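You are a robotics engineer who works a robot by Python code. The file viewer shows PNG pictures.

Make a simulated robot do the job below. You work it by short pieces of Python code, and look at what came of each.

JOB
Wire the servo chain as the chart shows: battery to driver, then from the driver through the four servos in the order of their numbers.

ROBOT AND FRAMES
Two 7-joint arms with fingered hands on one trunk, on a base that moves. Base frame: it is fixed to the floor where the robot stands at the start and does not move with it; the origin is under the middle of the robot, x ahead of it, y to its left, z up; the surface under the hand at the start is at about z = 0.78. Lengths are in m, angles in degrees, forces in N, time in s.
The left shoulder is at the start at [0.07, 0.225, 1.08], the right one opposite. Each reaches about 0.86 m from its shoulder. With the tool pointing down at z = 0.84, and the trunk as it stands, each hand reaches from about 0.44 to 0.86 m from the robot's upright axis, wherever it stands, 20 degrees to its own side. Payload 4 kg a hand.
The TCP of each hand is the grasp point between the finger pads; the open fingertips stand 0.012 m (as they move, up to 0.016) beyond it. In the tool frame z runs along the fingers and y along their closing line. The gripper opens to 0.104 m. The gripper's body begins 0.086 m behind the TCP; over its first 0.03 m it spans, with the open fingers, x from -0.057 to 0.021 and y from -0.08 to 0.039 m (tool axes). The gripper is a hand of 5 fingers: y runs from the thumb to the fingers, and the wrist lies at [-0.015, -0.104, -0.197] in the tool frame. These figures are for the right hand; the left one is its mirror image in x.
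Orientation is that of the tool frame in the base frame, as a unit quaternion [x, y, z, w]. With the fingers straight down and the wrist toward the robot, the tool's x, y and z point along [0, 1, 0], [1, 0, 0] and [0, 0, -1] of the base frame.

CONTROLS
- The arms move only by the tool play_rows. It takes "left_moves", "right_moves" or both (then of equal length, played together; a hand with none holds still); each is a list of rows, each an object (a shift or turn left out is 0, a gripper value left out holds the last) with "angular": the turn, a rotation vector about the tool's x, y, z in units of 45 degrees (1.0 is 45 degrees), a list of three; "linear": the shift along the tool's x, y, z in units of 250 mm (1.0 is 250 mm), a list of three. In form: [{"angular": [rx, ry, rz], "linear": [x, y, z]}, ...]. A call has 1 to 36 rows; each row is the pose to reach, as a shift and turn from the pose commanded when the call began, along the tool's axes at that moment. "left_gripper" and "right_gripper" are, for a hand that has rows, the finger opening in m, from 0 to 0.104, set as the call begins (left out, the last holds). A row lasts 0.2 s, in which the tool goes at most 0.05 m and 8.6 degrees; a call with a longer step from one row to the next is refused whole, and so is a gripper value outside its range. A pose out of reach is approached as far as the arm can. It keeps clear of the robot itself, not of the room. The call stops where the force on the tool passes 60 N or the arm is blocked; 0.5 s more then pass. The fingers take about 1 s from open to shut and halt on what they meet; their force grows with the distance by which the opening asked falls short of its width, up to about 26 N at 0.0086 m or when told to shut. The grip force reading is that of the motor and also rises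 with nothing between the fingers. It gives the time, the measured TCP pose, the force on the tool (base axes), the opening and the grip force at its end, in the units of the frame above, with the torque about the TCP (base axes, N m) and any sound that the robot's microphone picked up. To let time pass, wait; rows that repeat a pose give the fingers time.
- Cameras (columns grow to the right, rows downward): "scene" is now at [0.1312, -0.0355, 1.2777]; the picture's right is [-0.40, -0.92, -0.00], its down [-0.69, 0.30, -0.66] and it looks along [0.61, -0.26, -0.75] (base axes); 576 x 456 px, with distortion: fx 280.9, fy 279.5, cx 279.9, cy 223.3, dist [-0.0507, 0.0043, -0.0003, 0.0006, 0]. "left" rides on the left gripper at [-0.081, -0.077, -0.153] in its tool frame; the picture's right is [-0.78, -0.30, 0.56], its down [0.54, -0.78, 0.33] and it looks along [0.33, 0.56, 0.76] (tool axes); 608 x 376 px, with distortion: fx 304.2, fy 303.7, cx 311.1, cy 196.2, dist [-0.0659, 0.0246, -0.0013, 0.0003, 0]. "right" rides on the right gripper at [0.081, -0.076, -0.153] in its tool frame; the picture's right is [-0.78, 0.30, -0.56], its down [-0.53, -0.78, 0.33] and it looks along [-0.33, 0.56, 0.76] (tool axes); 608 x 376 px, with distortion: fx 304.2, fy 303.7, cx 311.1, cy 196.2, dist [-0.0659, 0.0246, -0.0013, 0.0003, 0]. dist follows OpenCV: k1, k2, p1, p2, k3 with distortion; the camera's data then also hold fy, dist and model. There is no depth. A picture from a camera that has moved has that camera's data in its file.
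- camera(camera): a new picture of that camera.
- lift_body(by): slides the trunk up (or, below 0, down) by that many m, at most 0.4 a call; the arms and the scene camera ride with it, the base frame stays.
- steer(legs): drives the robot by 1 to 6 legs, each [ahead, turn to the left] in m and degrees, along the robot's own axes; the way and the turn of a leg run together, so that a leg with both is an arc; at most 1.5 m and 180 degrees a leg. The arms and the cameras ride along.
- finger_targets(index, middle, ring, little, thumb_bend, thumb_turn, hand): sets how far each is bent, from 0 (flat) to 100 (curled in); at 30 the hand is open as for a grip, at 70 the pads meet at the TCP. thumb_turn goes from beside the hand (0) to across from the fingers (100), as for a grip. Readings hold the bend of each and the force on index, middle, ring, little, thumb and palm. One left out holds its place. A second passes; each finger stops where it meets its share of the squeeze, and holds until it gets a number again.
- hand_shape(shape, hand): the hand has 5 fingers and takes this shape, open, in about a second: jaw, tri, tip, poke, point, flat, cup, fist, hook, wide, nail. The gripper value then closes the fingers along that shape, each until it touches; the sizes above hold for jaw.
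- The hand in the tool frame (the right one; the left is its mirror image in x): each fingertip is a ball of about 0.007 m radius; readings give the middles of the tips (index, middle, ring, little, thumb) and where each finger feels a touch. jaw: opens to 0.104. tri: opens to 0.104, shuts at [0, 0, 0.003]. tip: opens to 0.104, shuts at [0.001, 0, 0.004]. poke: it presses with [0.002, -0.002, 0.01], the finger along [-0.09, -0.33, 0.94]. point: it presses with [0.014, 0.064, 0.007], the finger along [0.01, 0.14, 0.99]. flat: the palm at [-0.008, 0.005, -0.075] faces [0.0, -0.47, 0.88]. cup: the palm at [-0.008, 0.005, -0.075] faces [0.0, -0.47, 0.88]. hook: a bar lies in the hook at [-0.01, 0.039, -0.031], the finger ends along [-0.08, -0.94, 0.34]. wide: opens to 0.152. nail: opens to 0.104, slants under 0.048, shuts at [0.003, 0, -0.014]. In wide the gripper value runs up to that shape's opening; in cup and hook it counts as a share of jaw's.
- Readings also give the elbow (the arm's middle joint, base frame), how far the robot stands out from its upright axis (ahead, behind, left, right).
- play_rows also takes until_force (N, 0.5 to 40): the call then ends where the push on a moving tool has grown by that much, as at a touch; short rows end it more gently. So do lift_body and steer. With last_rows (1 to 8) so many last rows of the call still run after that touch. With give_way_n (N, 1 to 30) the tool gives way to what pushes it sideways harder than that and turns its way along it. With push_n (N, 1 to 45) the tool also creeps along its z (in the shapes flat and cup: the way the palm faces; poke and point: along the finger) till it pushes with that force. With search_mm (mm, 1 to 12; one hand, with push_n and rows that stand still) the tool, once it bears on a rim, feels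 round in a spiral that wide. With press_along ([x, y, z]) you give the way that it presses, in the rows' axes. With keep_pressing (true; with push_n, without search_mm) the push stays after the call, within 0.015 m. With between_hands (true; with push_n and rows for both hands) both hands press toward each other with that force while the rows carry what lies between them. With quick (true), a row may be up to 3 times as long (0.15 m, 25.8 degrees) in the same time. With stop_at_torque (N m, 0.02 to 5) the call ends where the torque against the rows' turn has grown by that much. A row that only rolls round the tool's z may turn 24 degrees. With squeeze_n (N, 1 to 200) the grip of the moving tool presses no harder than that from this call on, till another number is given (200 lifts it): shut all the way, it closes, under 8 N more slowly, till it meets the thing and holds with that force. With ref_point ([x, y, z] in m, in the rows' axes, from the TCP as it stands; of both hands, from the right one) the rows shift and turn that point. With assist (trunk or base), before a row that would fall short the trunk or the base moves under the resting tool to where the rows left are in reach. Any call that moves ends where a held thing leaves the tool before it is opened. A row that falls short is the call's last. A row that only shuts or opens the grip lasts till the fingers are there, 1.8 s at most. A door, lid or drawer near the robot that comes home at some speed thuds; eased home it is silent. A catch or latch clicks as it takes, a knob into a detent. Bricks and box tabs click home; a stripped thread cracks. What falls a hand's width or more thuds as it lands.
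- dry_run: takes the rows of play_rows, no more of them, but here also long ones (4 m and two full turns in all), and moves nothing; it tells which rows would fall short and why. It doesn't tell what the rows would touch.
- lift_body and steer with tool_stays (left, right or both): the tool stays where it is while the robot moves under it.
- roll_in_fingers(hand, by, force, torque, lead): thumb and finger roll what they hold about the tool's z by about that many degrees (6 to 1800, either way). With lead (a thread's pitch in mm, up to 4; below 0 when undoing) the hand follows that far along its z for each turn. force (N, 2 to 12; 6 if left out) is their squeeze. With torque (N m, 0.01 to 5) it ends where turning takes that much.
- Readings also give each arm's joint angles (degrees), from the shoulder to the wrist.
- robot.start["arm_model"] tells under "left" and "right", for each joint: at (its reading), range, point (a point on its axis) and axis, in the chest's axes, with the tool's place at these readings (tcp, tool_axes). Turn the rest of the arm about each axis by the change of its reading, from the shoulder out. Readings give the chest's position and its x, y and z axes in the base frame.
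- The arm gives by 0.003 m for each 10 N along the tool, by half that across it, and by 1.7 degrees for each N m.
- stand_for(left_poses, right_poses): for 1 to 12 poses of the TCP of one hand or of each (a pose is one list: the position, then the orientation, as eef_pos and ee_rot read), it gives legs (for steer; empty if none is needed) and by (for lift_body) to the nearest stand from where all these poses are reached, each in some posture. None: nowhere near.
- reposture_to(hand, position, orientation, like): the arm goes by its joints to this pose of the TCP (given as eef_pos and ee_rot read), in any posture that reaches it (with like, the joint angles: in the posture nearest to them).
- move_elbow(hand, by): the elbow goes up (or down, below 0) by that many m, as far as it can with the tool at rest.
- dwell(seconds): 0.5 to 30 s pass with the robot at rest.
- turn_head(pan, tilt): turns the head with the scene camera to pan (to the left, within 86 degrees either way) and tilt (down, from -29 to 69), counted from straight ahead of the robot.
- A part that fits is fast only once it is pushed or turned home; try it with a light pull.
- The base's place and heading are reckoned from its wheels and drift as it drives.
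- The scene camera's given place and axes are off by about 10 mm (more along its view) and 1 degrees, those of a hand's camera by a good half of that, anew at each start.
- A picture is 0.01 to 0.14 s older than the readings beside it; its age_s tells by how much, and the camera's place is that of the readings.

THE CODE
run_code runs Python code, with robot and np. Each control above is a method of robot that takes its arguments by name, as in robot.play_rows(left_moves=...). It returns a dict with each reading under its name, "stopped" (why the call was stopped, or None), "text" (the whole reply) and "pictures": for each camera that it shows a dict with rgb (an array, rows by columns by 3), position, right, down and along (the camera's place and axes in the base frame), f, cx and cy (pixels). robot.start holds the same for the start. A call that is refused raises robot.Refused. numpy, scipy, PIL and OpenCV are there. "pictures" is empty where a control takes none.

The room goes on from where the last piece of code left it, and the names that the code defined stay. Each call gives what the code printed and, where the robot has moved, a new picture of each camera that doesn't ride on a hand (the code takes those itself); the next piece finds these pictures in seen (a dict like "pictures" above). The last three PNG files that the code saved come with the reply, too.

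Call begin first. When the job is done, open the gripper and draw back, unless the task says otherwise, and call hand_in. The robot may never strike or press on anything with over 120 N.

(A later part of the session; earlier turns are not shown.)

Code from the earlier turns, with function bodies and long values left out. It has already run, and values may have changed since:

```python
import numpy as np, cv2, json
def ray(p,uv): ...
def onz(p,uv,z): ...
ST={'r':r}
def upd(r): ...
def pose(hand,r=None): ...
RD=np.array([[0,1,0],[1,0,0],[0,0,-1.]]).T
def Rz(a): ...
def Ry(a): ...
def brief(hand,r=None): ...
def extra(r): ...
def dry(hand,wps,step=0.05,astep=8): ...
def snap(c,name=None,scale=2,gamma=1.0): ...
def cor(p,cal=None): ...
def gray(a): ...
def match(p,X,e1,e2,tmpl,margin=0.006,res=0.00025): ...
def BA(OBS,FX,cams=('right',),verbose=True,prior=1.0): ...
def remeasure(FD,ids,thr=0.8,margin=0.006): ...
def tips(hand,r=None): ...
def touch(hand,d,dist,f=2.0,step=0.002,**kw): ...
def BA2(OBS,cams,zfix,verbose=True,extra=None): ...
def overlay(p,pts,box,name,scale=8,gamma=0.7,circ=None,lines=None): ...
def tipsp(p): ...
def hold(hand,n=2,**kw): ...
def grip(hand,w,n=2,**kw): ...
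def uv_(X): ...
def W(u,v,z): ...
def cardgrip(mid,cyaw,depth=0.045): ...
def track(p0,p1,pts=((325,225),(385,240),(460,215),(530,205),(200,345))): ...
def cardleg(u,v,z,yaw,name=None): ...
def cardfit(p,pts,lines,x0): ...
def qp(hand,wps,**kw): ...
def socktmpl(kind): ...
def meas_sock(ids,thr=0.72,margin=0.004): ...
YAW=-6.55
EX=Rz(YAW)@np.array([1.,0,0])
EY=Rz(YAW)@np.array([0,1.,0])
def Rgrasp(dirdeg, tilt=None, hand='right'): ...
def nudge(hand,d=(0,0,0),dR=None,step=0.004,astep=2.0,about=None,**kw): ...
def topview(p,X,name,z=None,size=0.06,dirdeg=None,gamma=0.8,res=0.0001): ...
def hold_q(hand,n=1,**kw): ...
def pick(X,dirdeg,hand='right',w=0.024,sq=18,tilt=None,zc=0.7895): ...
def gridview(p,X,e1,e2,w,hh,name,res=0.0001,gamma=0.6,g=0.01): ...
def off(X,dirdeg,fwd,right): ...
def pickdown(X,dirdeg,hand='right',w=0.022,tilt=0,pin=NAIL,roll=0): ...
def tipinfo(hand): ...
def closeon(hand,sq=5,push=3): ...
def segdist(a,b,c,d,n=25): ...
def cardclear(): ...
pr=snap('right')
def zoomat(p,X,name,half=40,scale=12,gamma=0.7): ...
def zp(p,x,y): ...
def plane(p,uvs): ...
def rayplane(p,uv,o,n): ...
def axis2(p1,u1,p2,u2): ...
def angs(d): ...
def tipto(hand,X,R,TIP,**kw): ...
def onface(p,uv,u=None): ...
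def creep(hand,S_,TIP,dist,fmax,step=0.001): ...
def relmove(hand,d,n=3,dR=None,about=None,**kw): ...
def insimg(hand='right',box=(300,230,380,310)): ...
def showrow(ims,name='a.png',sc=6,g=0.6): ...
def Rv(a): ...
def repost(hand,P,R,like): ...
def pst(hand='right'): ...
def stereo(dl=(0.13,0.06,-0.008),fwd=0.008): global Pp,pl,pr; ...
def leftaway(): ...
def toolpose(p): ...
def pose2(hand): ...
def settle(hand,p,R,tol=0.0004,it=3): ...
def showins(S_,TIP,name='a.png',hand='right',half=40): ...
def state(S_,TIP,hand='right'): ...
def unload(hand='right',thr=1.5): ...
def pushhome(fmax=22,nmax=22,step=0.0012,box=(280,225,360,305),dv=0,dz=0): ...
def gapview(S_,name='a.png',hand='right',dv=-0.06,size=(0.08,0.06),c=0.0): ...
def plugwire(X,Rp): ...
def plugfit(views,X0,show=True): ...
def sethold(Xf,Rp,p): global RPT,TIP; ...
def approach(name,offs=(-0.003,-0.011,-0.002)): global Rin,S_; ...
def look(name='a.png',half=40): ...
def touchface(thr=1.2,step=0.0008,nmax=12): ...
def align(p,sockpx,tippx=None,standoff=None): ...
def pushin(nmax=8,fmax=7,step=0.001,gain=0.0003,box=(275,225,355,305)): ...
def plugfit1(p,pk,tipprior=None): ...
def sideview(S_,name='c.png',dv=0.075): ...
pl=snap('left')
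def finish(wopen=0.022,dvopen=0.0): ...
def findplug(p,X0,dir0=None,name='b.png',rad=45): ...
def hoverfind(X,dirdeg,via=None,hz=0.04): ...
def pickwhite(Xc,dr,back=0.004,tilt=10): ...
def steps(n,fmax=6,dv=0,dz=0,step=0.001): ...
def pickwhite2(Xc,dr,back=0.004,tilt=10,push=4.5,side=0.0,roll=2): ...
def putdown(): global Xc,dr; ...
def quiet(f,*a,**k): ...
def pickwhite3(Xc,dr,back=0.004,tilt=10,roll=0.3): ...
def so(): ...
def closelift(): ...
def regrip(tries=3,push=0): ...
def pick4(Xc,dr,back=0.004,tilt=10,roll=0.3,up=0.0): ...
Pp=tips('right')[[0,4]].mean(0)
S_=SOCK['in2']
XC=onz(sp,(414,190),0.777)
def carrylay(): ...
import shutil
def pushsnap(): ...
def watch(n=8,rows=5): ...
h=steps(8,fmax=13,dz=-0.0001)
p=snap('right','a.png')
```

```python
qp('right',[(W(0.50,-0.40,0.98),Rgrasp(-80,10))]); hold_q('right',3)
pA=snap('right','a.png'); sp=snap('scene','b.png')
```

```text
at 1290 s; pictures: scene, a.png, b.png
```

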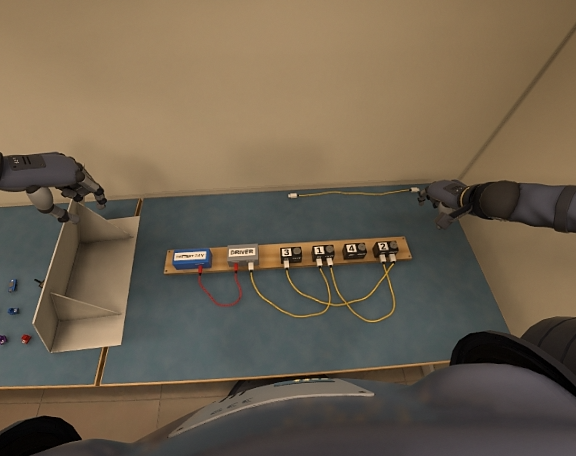

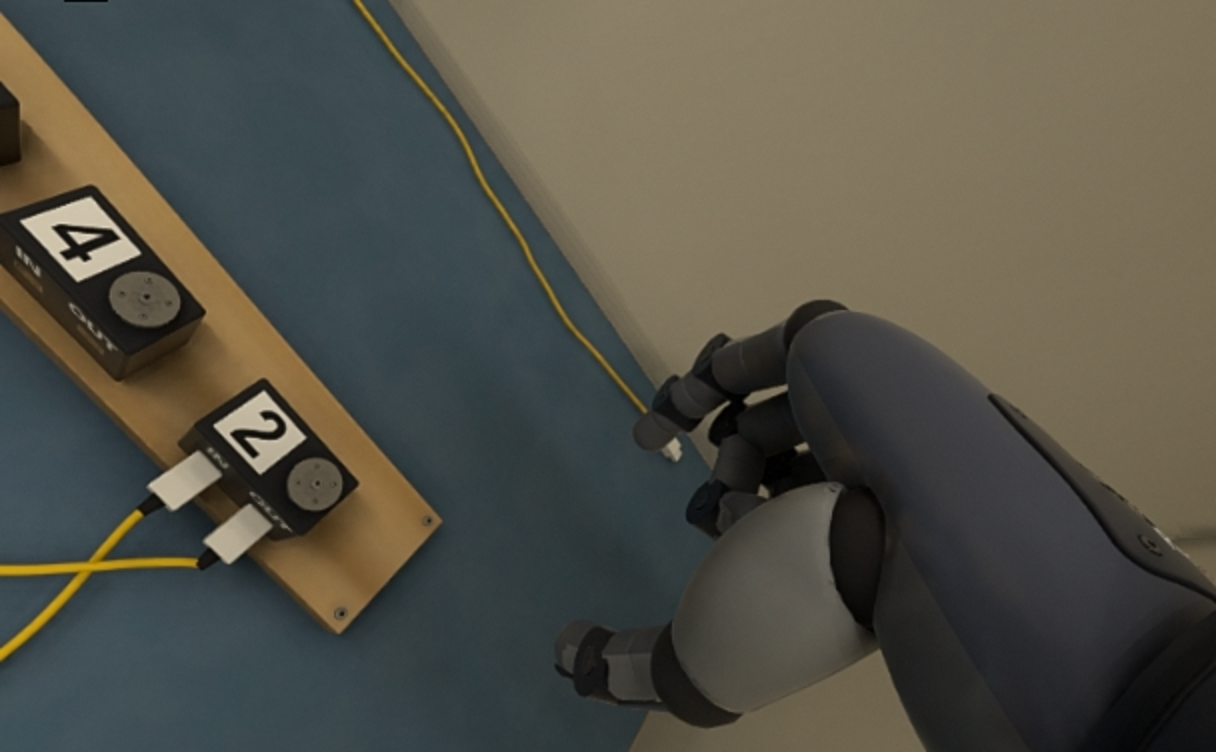

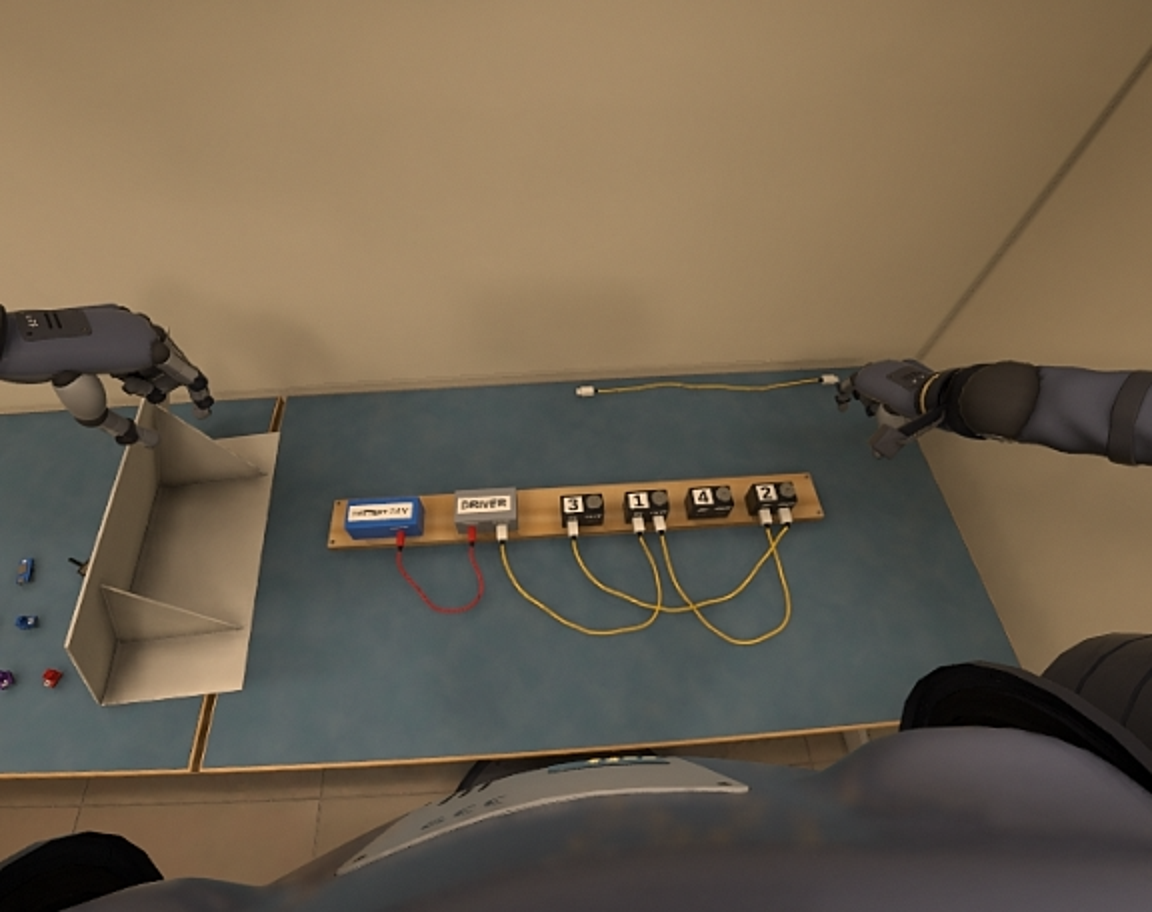

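```python
qp('right',[(W(0.64,-0.25,1.0),Rgrasp(-100,10))]); hold_q('right',3)
pB=snap('right','a.png')
```

```text
at 1293 s; pictures: scene, a.png
```

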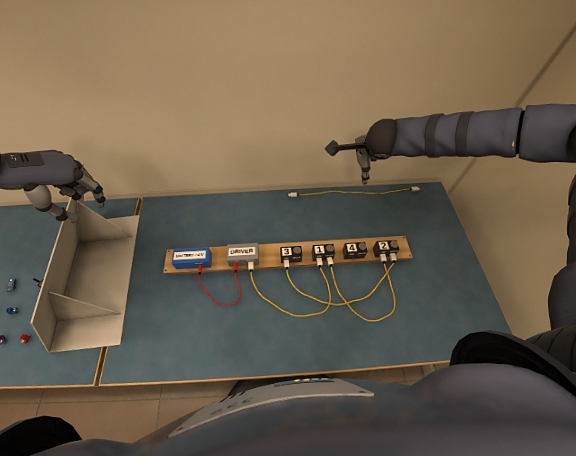

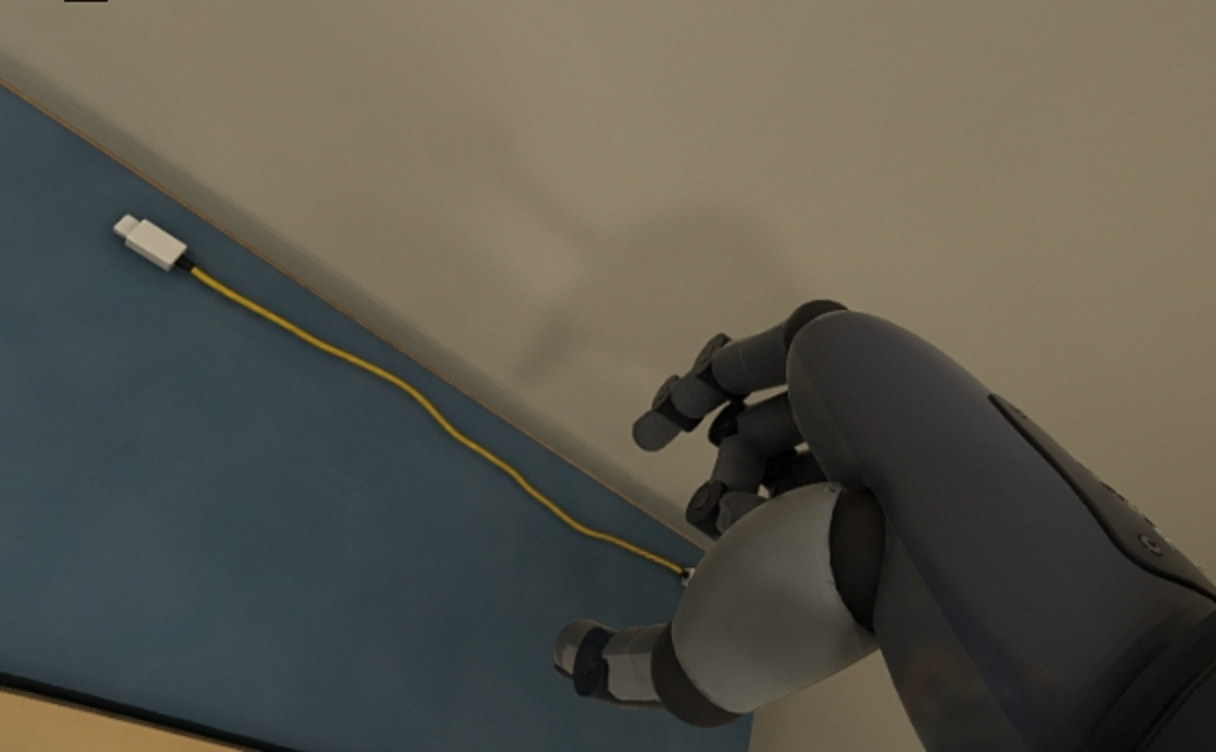

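```python
RK=Rz(YAW-10)@Ry(-28)@RD
qp('right',[(W(0.62,-0.42,1.0),RK)]); 
r=upd(robot.lift_body(by=-0.2,tool_stays='both')); brief('left'); brief('right'); print(cardclear())
r=upd(robot.hand_shape(shape='poke',hand='right')); print(r['right_fingertips'],r['right_bend'])
P,R=pose('right'); print([uv_(t-P).round(3).tolist() for t in tips('right')])
snap('right','a.png')
dry('right',[(W(0.70,-0.515,0.85),RK),(W(0.75,-0.515,0.82),RK),(W(0.75,-0.515,0.79),RK),(W(0.66,-0.515,0.79),RK)]);
```

```text
left t 1297.6 pos [0.4522, 0.2793, 1.1795] rot [0.966, 0.257, 0.0, -0.002] F [0.2, 0.5, 0.0] T [0.0, -0.01, 0.03] w 0.0328 gf 0.1 ff [0.0, 0.0, 0.0, 0.1, 0.1, 0.1] q [139.7, 68.7, -112.5, 102.8, 128.0, -76.1, -24.8] elb [0.1651, 0.5265, 1.2655] chest 1.1651 stopped None
right t 1297.6 pos [0.5682, -0.4877, 0.9979] rot [0.777, 0.581, 0.146, 0.194] F [0.4, -0.1, 1.2] T [-0.03, -0.02, 0.01] w 0.0595 gf 0.0 ff [0.0, 0.0, 0.0, 0.0, 0.1, 0.0] q [100.5, 88.9, -108.5, 112.3, 26.3, -41.8, 72.7] elb [0.0945, -0.5556, 1.1622] chest 1.1651 stopped None
0.203
[[0.0024, 0.0042, 0.0037], [-0.009, -0.0037, -0.0416], [-0.0245, -0.007, -0.0499], [-0.0389, -0.0082, -0.0558], [0.0096, 0.0002, -0.0392]] [70.0, 90.0, 92.0, 92.0, 100.0, 96.0]
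[[0.006, 0.001, -0.001], [-0.024, -0.005, 0.035], [-0.033, -0.019, 0.041], [-0.04, -0.033, 0.045], [-0.016, 0.013, 0.035]]
every row is in reach
right fingertips at the last pose, as now bent (base frame): [[0.603, -0.587, 0.788], [0.573, -0.589, 0.825], [0.562, -0.603, 0.83], [0.554, -0.614, 0.835], [0.582, -0.573, 0.824]]
at 1299 s; pictures: scene, a.png
```

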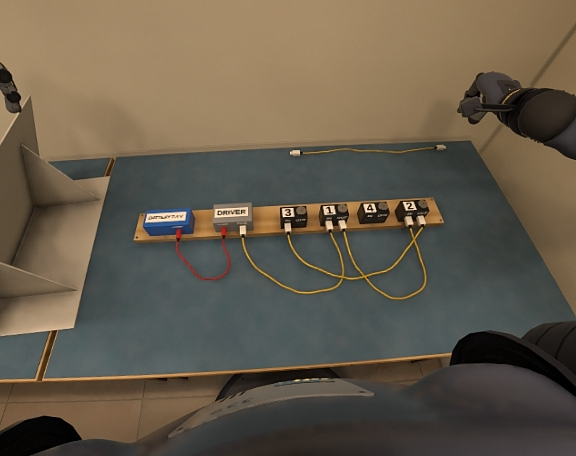

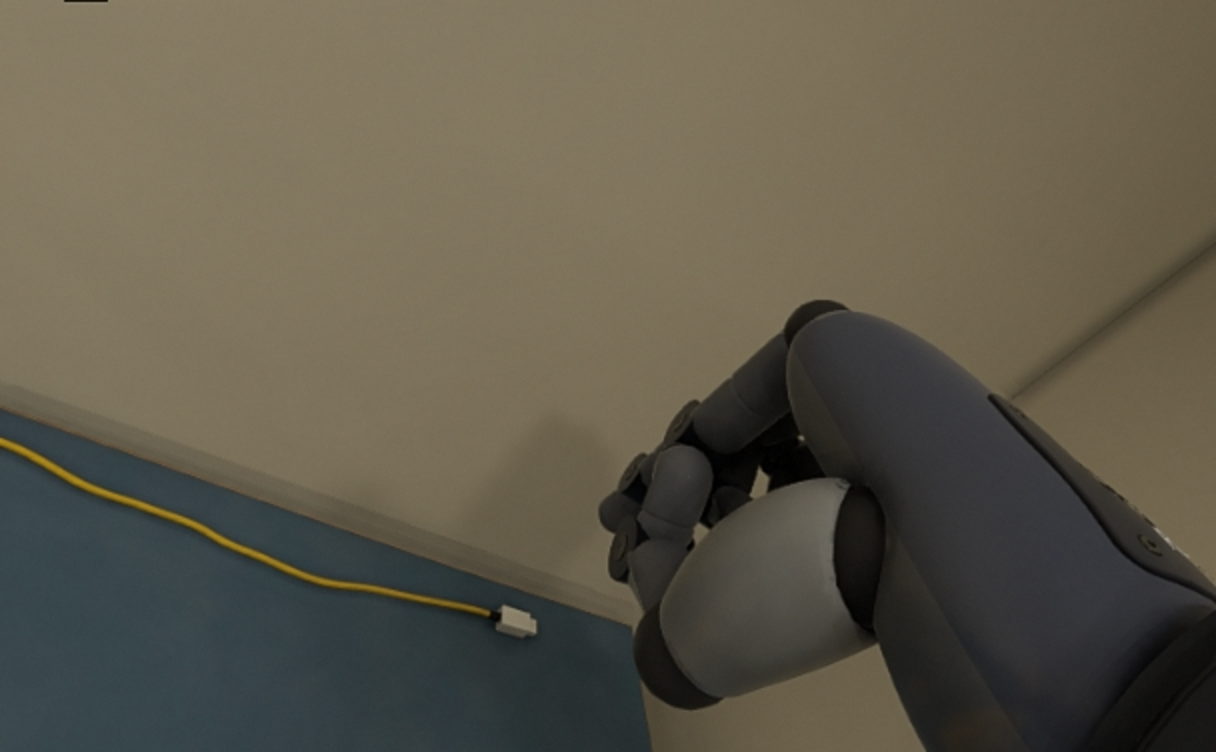

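```python
pC=snap('right')
A=[];b=[]
for q,uv in [(cor(pC),(550,164.5)),(sp,(500,133)),(cor(pA),(595,270))]:
    o,v=ray(q,uv); n=np.array([-v[1],v[0]]); n/=np.linalg.norm(n); A.append(n); b.append(n@o[:2])
c=np.linalg.lstsq(np.array(A),np.array(b),rcond=None)[0]; print('corner',uv_(np.r_[c,0]))
print('plug',uv_(onz(cor(pC),(257.5,310.5),0.787)))
qp('right',[(W(0.70,-0.513,0.86),RK)],step=0.02)
qp('right',[(W(0.7445,-0.513,0.812),RK)],step=0.004,until_force=2); settle('right',W(0.7445,-0.513,0.812),RK); brief('right'); print(uv_(tips('right')[0]))
p=snap('right','a.png')
```

```text
corner [ 0.8008 -0.7458  0.    ]
plug [ 0.7314 -0.5164  0.787 ]
right t 1308.4 pos [0.6809, -0.5961, 0.8106] rot [0.776, 0.583, 0.143, 0.192] F [-0.2, 0.2, 0.4] T [0.01, -0.03, -0.03] w 0.0003 gf 0.0 ff [0.1, 0.0, 0.0, 0.0, 0.2, 0.0] q [62.7, 60.3, -91.4, 53.4, -15.2, -7.9, 113.2] elb [0.2292, -0.5018, 1.0831] chest 1.1651 stopped None
[ 0.7469 -0.5121  0.8076]
at 1308 s; pictures: scene, a.png
```

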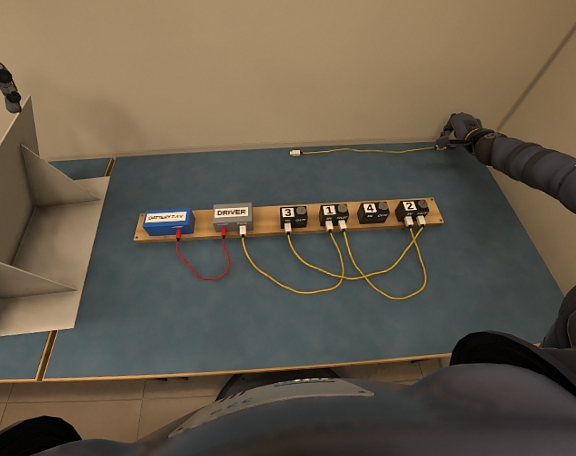

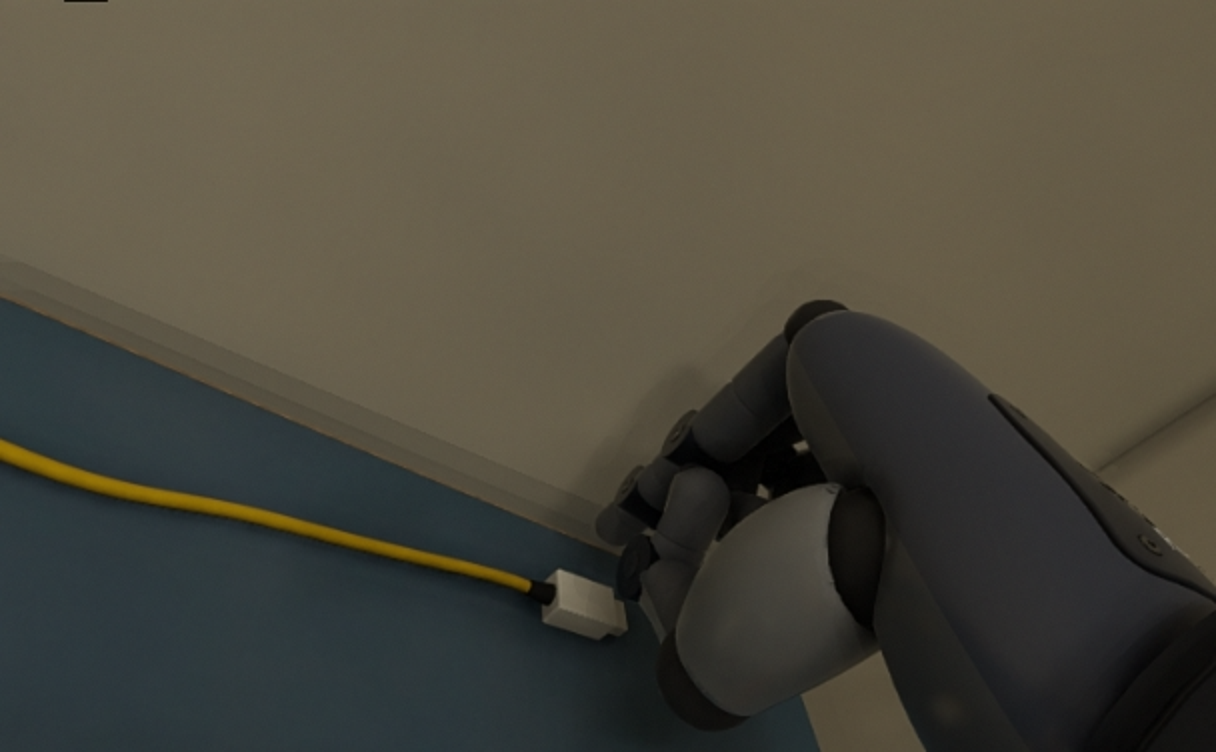

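```python
quiet(nudge,'right',W(0.003,0,0),step=0.003)
quiet(nudge,'right',W(0,0,-0.0165),step=0.002,until_force=1.5); hold_q('right',2); print(uv_(tips('right')[0]),ST['r']['right_mean force'])
ims=[insimg(box=(240,230,360,350))]
for k in range(3):
    quiet(nudge,'right',W(-0.022,0.001,0),step=0.003,until_force=3); hold_q('right',2); print(uv_(tips('right')[0]),ST['r']['right_mean force']); ims.append(insimg(box=(240,230,360,350)))
showrow(ims,'c.png')
```

```text
[ 0.7506 -0.5129  0.7925] [-0.34, 0.33, 0.31]
[ 0.7273 -0.5118  0.7906] [0.18, -0.02, 0.26]
[ 0.7053 -0.5106  0.7908] [-0.07, -0.14, -0.04]
[ 0.6829 -0.5107  0.7914] [-0.3, -0.4, -0.2]
at 1319 s; pictures: scene
```

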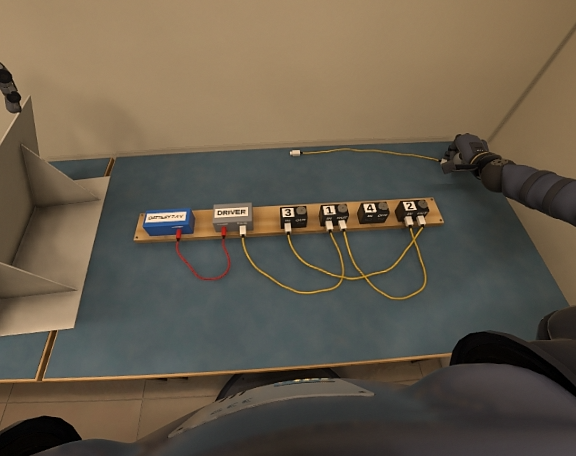

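```python
quiet(nudge,'right',W(0.004,0,0.002),step=0.003); quiet(nudge,'right',W(0,0,0.06),step=0.01)
qp('right',[(W(0.655,-0.51,0.89),Rgrasp(-100,10))])
r=upd(robot.hand_shape(shape='tip',hand='right'))
Xc,dr=hoverfind(W(0.668,-0.513,0.787),-105); so()
```

```text
right t 1325.7 pos [0.6042, -0.5865, 0.8282] rot [0.789, 0.608, -0.071, 0.054] F [-0.1, 0.3, -0.1] T [-0.02, 0.04, 0.02] w 0.0395 gf 0.1 ff [0.0, 0.1, 0.1, 0.0, 0.1, 0.0] q [89.4, 64.6, -117.6, 66.2, 71.1, -33.1, 31.8] elb [0.2295, -0.515, 1.1549] chest 1.1675 stopped None
centre [ 0.6696 -0.5043  0.    ] dir -124.7 cost 0.031
stands out [0.657, 0.27, 0.598, 0.637] elbow [ 0.2867 -0.4855  1.1549]
at 1326 s; pictures: scene, a.png, b.png
```

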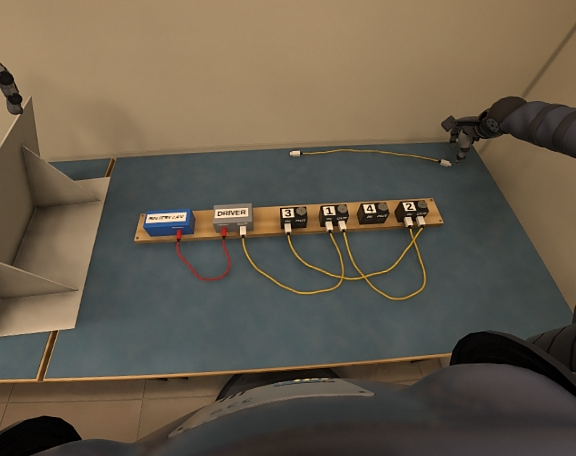

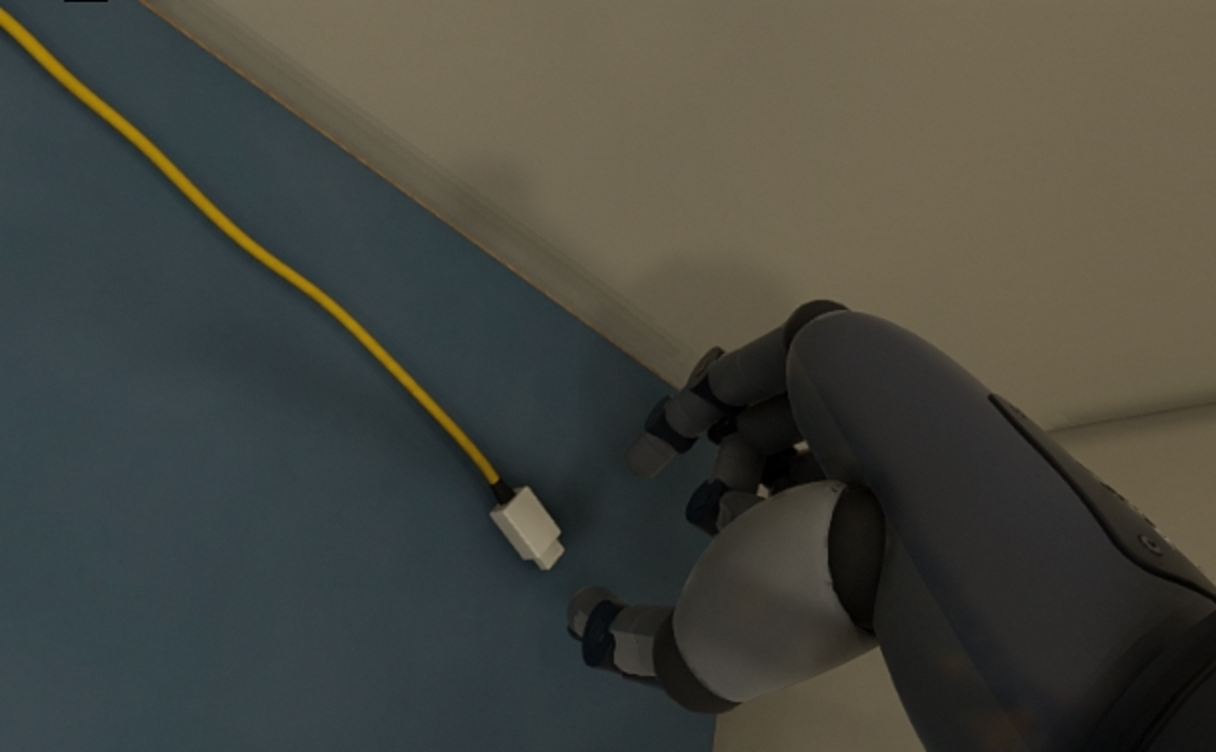

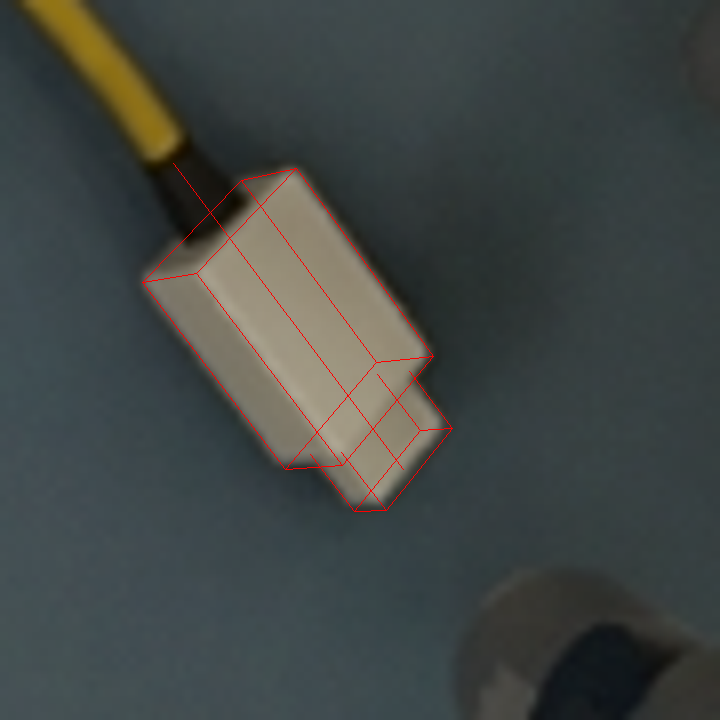

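```python
qp('right',[(Xc+[0,0,0.04],Rgrasp(dr,10))],step=0.01); hold_q('right',2)
p=snap('right'); Xc,dr=findplug(p,Xc,dr)
ok=pick4(Xc,dr,back=0.005); print(ok)
if not ok: regrip(3)
```

```text
centre [ 0.6696 -0.504   0.    ] dir -124.3 cost 0.057
touch at [[0.6257699937777974, -0.58575741652545, 0.7890106129569868], [0.5958885469456188, -0.5642517363146554, 0.7899723061963936]] [0.0, 0.0, 0.1, 0.1, 0.4, 0.0] True
rest force [-0.1, 0.1, 0.42] [0.3, 0.0, 0.1, 0.0, 0.0, 0.0]
w 0.0089 gf 5.9 ff [7.1, 0.0, 0.0, 0.0, 6.4, 0.0] tips [0.0006, 0.0093, 0.0044] [-0.0001, -0.0135, 0.0032] z [0.7885 0.7897] F [0.0, 0.2, 0.9]
w 0.0089 gf 6.1 ff [6.6, 0.1, 0.1, 0.0, 6.6, 0.0] tips [0.0006, 0.0093, 0.0044] [0.0012, -0.0145, 0.003] z [0.7903 0.7915] F [0.6, -0.8, 0.1]
w 0.0076 gf 20.1 ff [19.4, 0.0, 0.0, 0.1, 19.4, 0.0] tips [0.003, 0.0111, 0.0032] [0.0004, -0.012, 0.002] z [0.799  0.8006] F [0.9, 0.3, 0.2]
True
at 1346 s; pictures: scene, b.png, c.png
```

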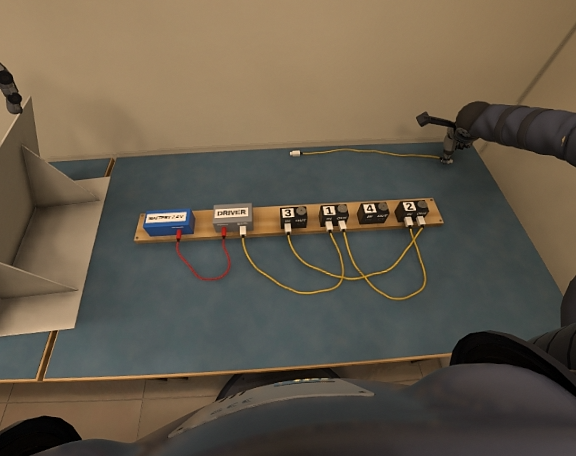

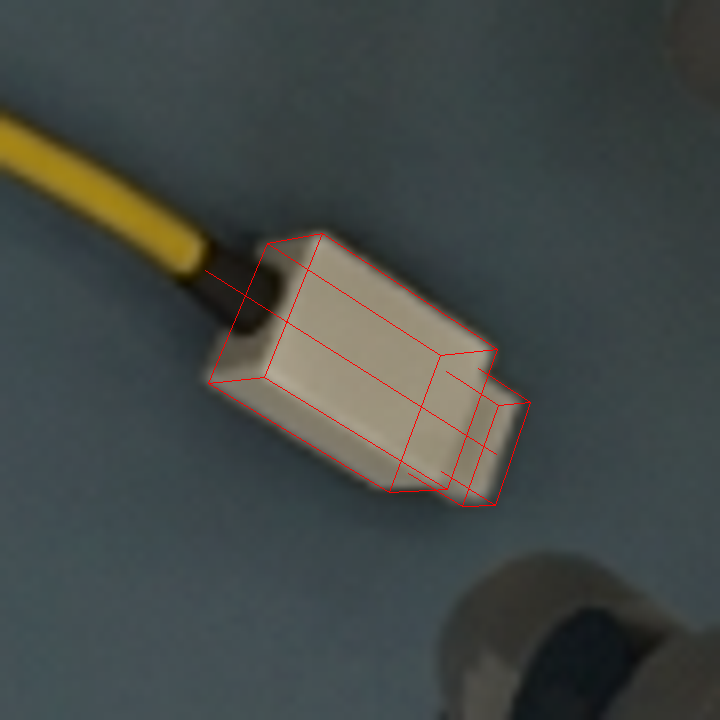

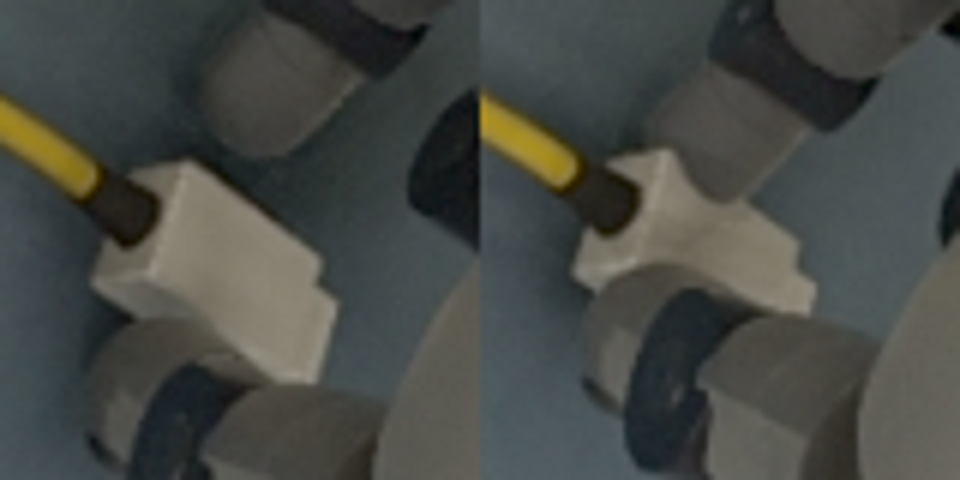

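```python
qp('right',[(W(0.665,-0.49,0.87),Rgrasp(-110,10)),(W(0.655,-0.44,1.0),Rgrasp(-92,10))],step=0.012); brief('right')
r=upd(robot.lift_body(by=0.2,tool_stays='both')); brief('right'); brief('left')
qp('right',[(W(0.65,-0.33,1.17),Rgrasp(-75,10)),(W(0.635,-0.27,1.31),Rgrasp(-60,10))],step=0.011); brief('right'); so(); hold_q('right',8)
snap('right','a.png');
```

```text
right t 1350.1 pos [0.5983, -0.5134, 1.0001] rot [0.714, 0.694, -0.064, 0.061] F [-0.2, 0.4, 0.4] T [0.0, 0.01, 0.01] w 0.0074 gf 20.2 ff [19.6, 0.0, 0.0, 0.1, 19.7, 0.0] q [110.8, 71.5, -112.6, 84.3, 77.2, -54.3, 16.3] elb [0.1872, -0.5323, 1.2049] chest 1.1707 stopped None
right t 1353.5 pos [0.598, -0.5125, 0.9987] rot [0.714, 0.694, -0.064, 0.061] F [-0.1, -0.6, 0.5] T [-0.03, 0.01, -0.01] w 0.0074 gf 19.4 ff [19.5, 0.0, 0.1, 0.0, 19.4, 0.0] q [89.4, 64.2, -121.7, 75.9, 65.1, -27.1, 33.3] elb [0.2293, -0.5134, 1.353] chest 1.366 stopped None
left t 1353.5 pos [0.4524, 0.2791, 1.1778] rot [0.966, 0.257, 0.0, -0.002] F [-0.6, -0.1, -0.2] T [0.02, -0.05, -0.04] w 0.0328 gf 0.0 ff [0.0, 0.0, 0.1, 0.0, 0.0, 0.1] q [122.9, 76.7, -125.4, 115.4, 113.4, -51.2, -31.4] elb [0.1535, 0.5422, 1.4048] chest 1.366 stopped None
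right t 1360.7 pos [0.6006, -0.3413, 1.3109] rot [0.498, 0.863, -0.042, 0.074] F [0.1, 0.4, 0.0] T [0.01, 0.01, 0.0] w 0.0064 gf 19.7 ff [19.7, 0.0, 0.0, 0.0, 19.6, 0.0] q [120.1, 61.5, -106.3, 90.7, 96.5, -62.8, -3.8] elb [0.2243, -0.5064, 1.4484] chest 1.3664 stopped None
stands out [0.645, 0.27, 0.615, 0.576] elbow [ 0.2806 -0.4775  1.4484]
at 1363 s; pictures: scene, a.png
```

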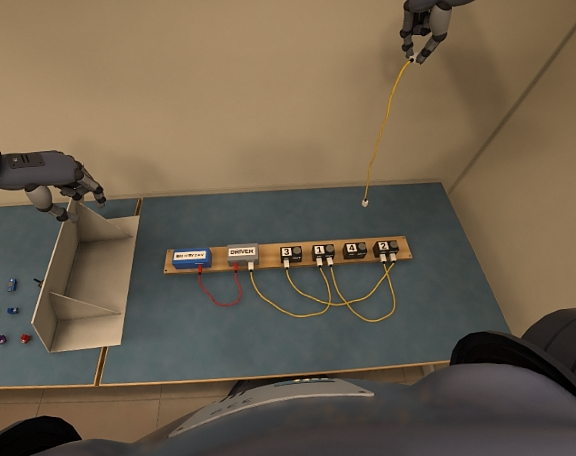

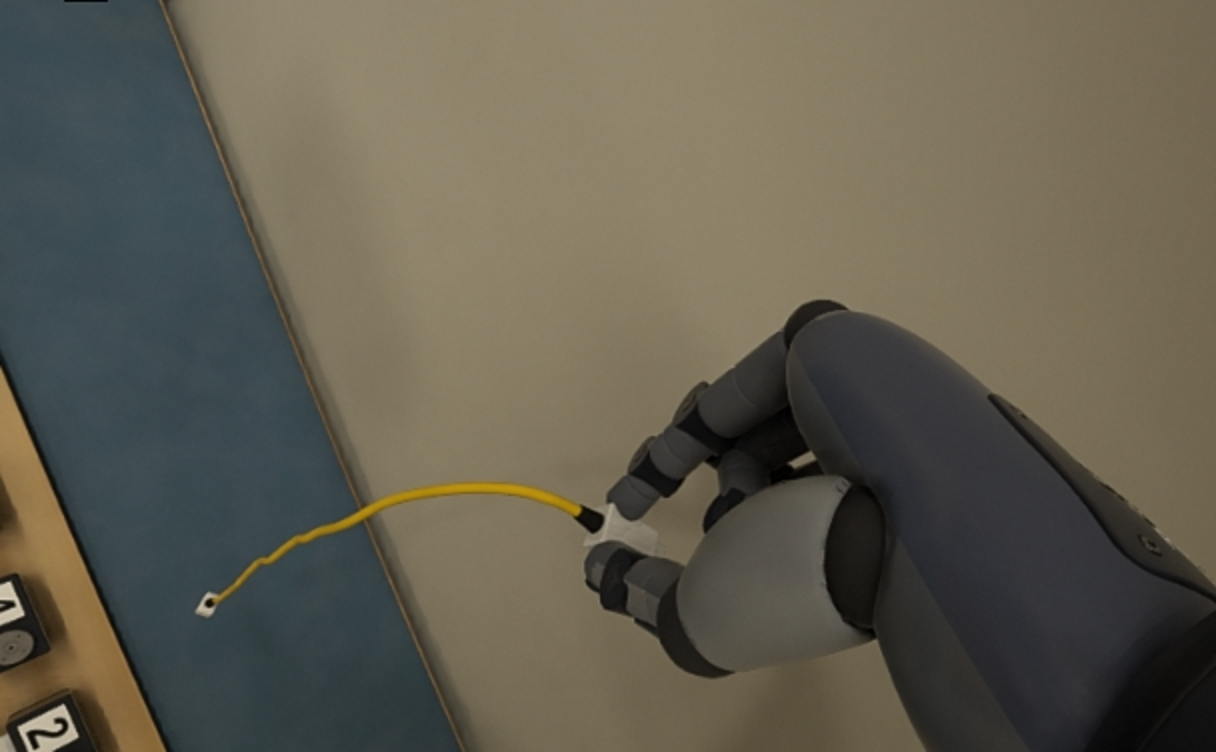

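```python
upd(robot.dwell(seconds=5))
carrylay()
qp('right',[(W(0.32,-0.32,1.04),Rgrasp(-45,10)),(W(0.33,-0.20,0.95),Rgrasp(-20,9)),(W(0.365,-0.11,0.895),Rgrasp(YAW,8))],step=0.012); brief('right'); so()
hold_q('right',5,right_gripper=0.0,squeeze_n=24); upd(robot.dwell(seconds=3)); tipinfo('right')
stereo(dl=(0.125,0.06,-0.015),fwd=0.005)
```

```text
right t 1376.9 pos [0.3476, -0.4949, 1.3043] rot [0.422, 0.903, -0.036, 0.079] F [-0.4, 0.2, -1.1] T [0.02, -0.04, 0.0] w 0.0071 gf 20.6 ff [19.5, 0.1, 0.1, 0.0, 19.4, 0.1] q [132.9, 108.1, -94.9, 111.4, 104.9, -92.2, -33.9] elb [0.0081, -0.5456, 1.3097] chest 1.3674 stopped None
stands out [0.518, 0.27, 0.615, 0.606] elbow [ 0.0703 -0.5411  1.3097]
right t 1381.8 pos [0.3371, -0.5521, 1.2442] rot [0.512, 0.855, -0.047, 0.074] F [0.0, 0.0, 0.7] T [-0.01, -0.01, -0.01] w 0.007 gf 20.8 ff [19.6, 0.1, 0.1, 0.0, 19.6, 0.0] q [129.7, 115.8, -98.6, 109.4, 96.0, -85.6, -35.5] elb [-0.028, -0.5304, 1.2833] chest 1.3662 stopped None
stands out [0.518, 0.27, 0.615, 0.63] elbow [ 0.0327 -0.5301  1.2833]
right t 1386.9 pos [0.2907, -0.4559, 1.1408] rot [0.512, 0.855, -0.047, 0.074] F [-0.5, -0.3, -0.5] T [-0.02, 0.0, -0.03] w 0.0072 gf 20.1 ff [19.8, 0.0, 0.0, 0.0, 19.8, 0.0] q [125.6, 134.5, -111.3, 133.8, 84.5, -73.4, -30.0] elb [-0.1028, -0.4711, 1.234] chest 1.3676 stopped None
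stands out [0.518, 0.27, 0.615, 0.546] elbow [-0.0484 -0.4798  1.234 ]
right t 1394.6 pos [0.3506, -0.1507, 0.8975] rot [0.057, 0.996, -0.002, 0.072] F [-0.6, 0.0, -0.4] T [0.01, 0.01, -0.01] w 0.0073 gf 20.0 ff [19.6, 0.1, 0.1, 0.0, 19.7, 0.1] q [75.9, 52.7, -130.8, 116.0, 30.2, -13.6, 14.2] elb [0.2728, -0.4744, 1.3001] chest 1.3656 stopped None
stands out [0.518, 0.27, 0.615, 0.557] elbow [ 0.3251 -0.4402  1.3001]
w 0.0066 gf 24.3 ff [23.1, 0.0, 0.1, 0.0, 23.1, 0.1] tips [0.0006, 0.009, 0.0046] [0.0007, -0.0134, 0.0029] z [0.893  0.8946] F [-0.6, 0.6, -0.4]
card clear 0.26 0.16
at 1404 s; pictures: scene, a.png, b.png, c.png
```

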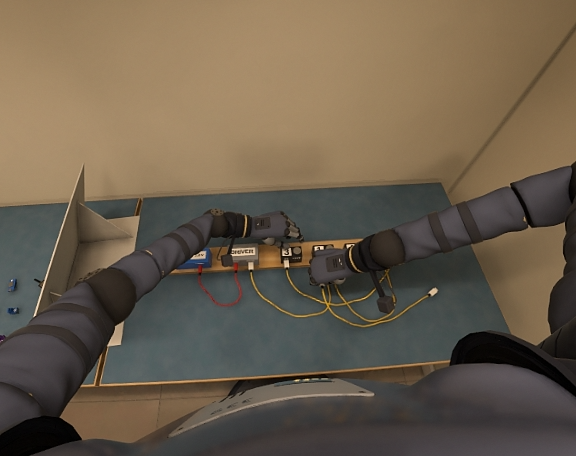

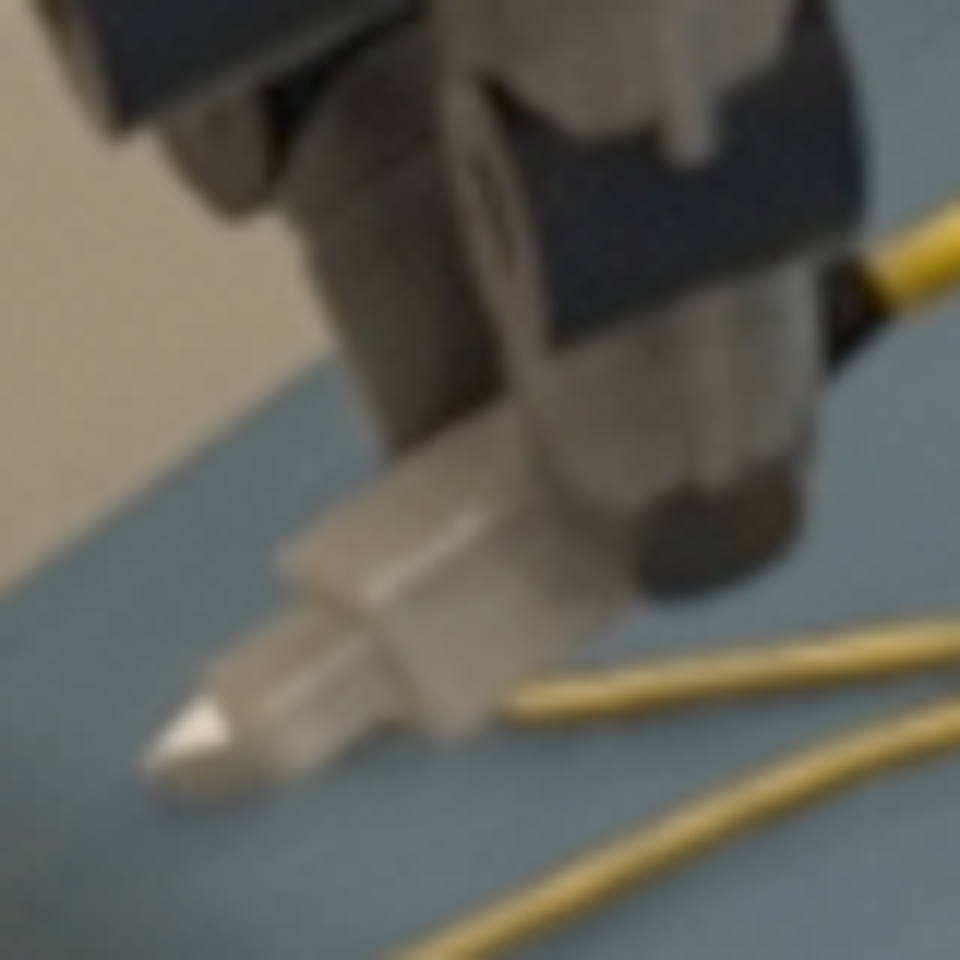

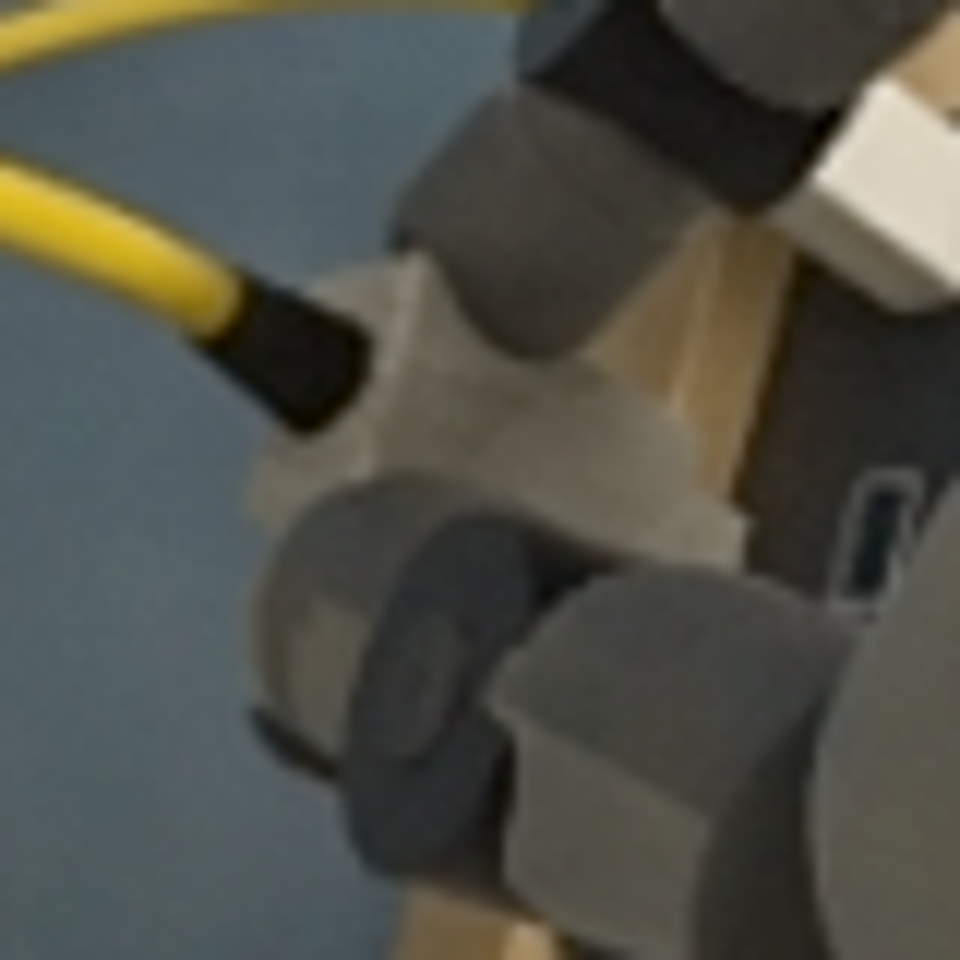

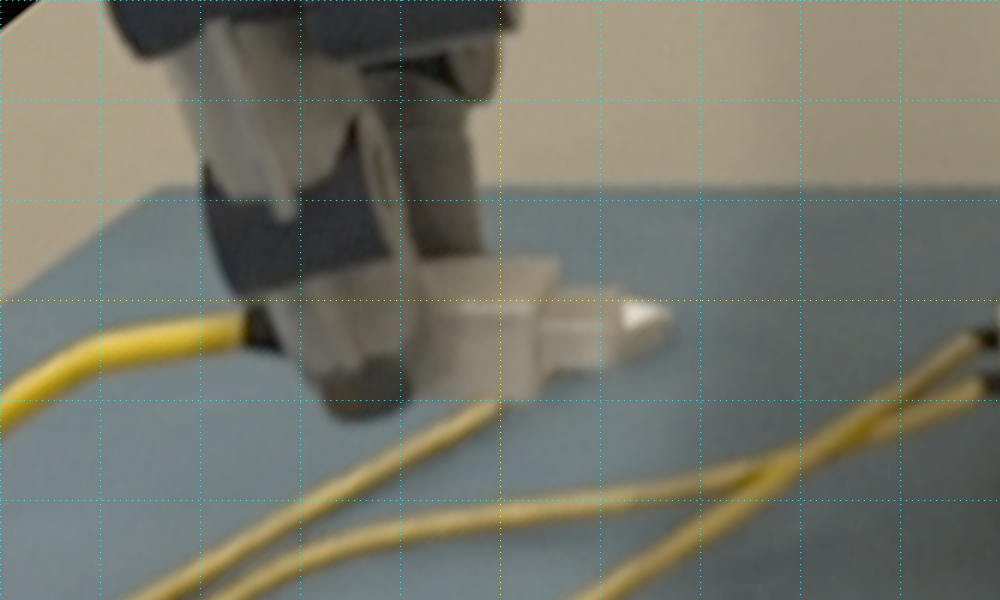

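```python
Xf,Rp=plugfit([(pr,dict(rtl=(418,255), rbl=(305,280), rbr=(242,503), ftl=(698,433), Ttl=(750,520), relief=(215,305))),(pl,dict(ftr=(275,560), ftl=(363,605), fbl=(448,745), Ttr=(197,680), Ttl=(260,715), Tbl=(297,782), relief=(882,285)))],Pp+0.015*EX)
sethold(Xf,Rp,pr); shutil.copy('a.png','b.png'); leftaway()
p=approach('out3')
```

```text
front [ 0.381  -0.1099  0.8918] yaw,pitch(up),roll [ 1.2  0.2 -3.1] off [-0.6  1.7  0.1] rms px 0.56
TIP [-0.0209 -0.0006  0.0099]
right t 1415.3 pos [0.4303, -0.1169, 0.8258] rot [0.072, 0.995, 0.024, 0.072] F [0.5, -0.2, -0.3] T [-0.01, -0.03, -0.01] w 0.0065 gf 24.1 ff [22.7, 0.0, 0.0, 0.1, 22.7, 0.0] q [69.6, 36.1, -130.2, 89.4, 35.2, 1.0, 16.8] elb [0.3218, -0.4048, 1.2593] chest 1.3664 stopped None
tip-socket (mm) [ -3.2 -11.8  -2.4]
at 1415 s; pictures: scene, b.png, a.png
```

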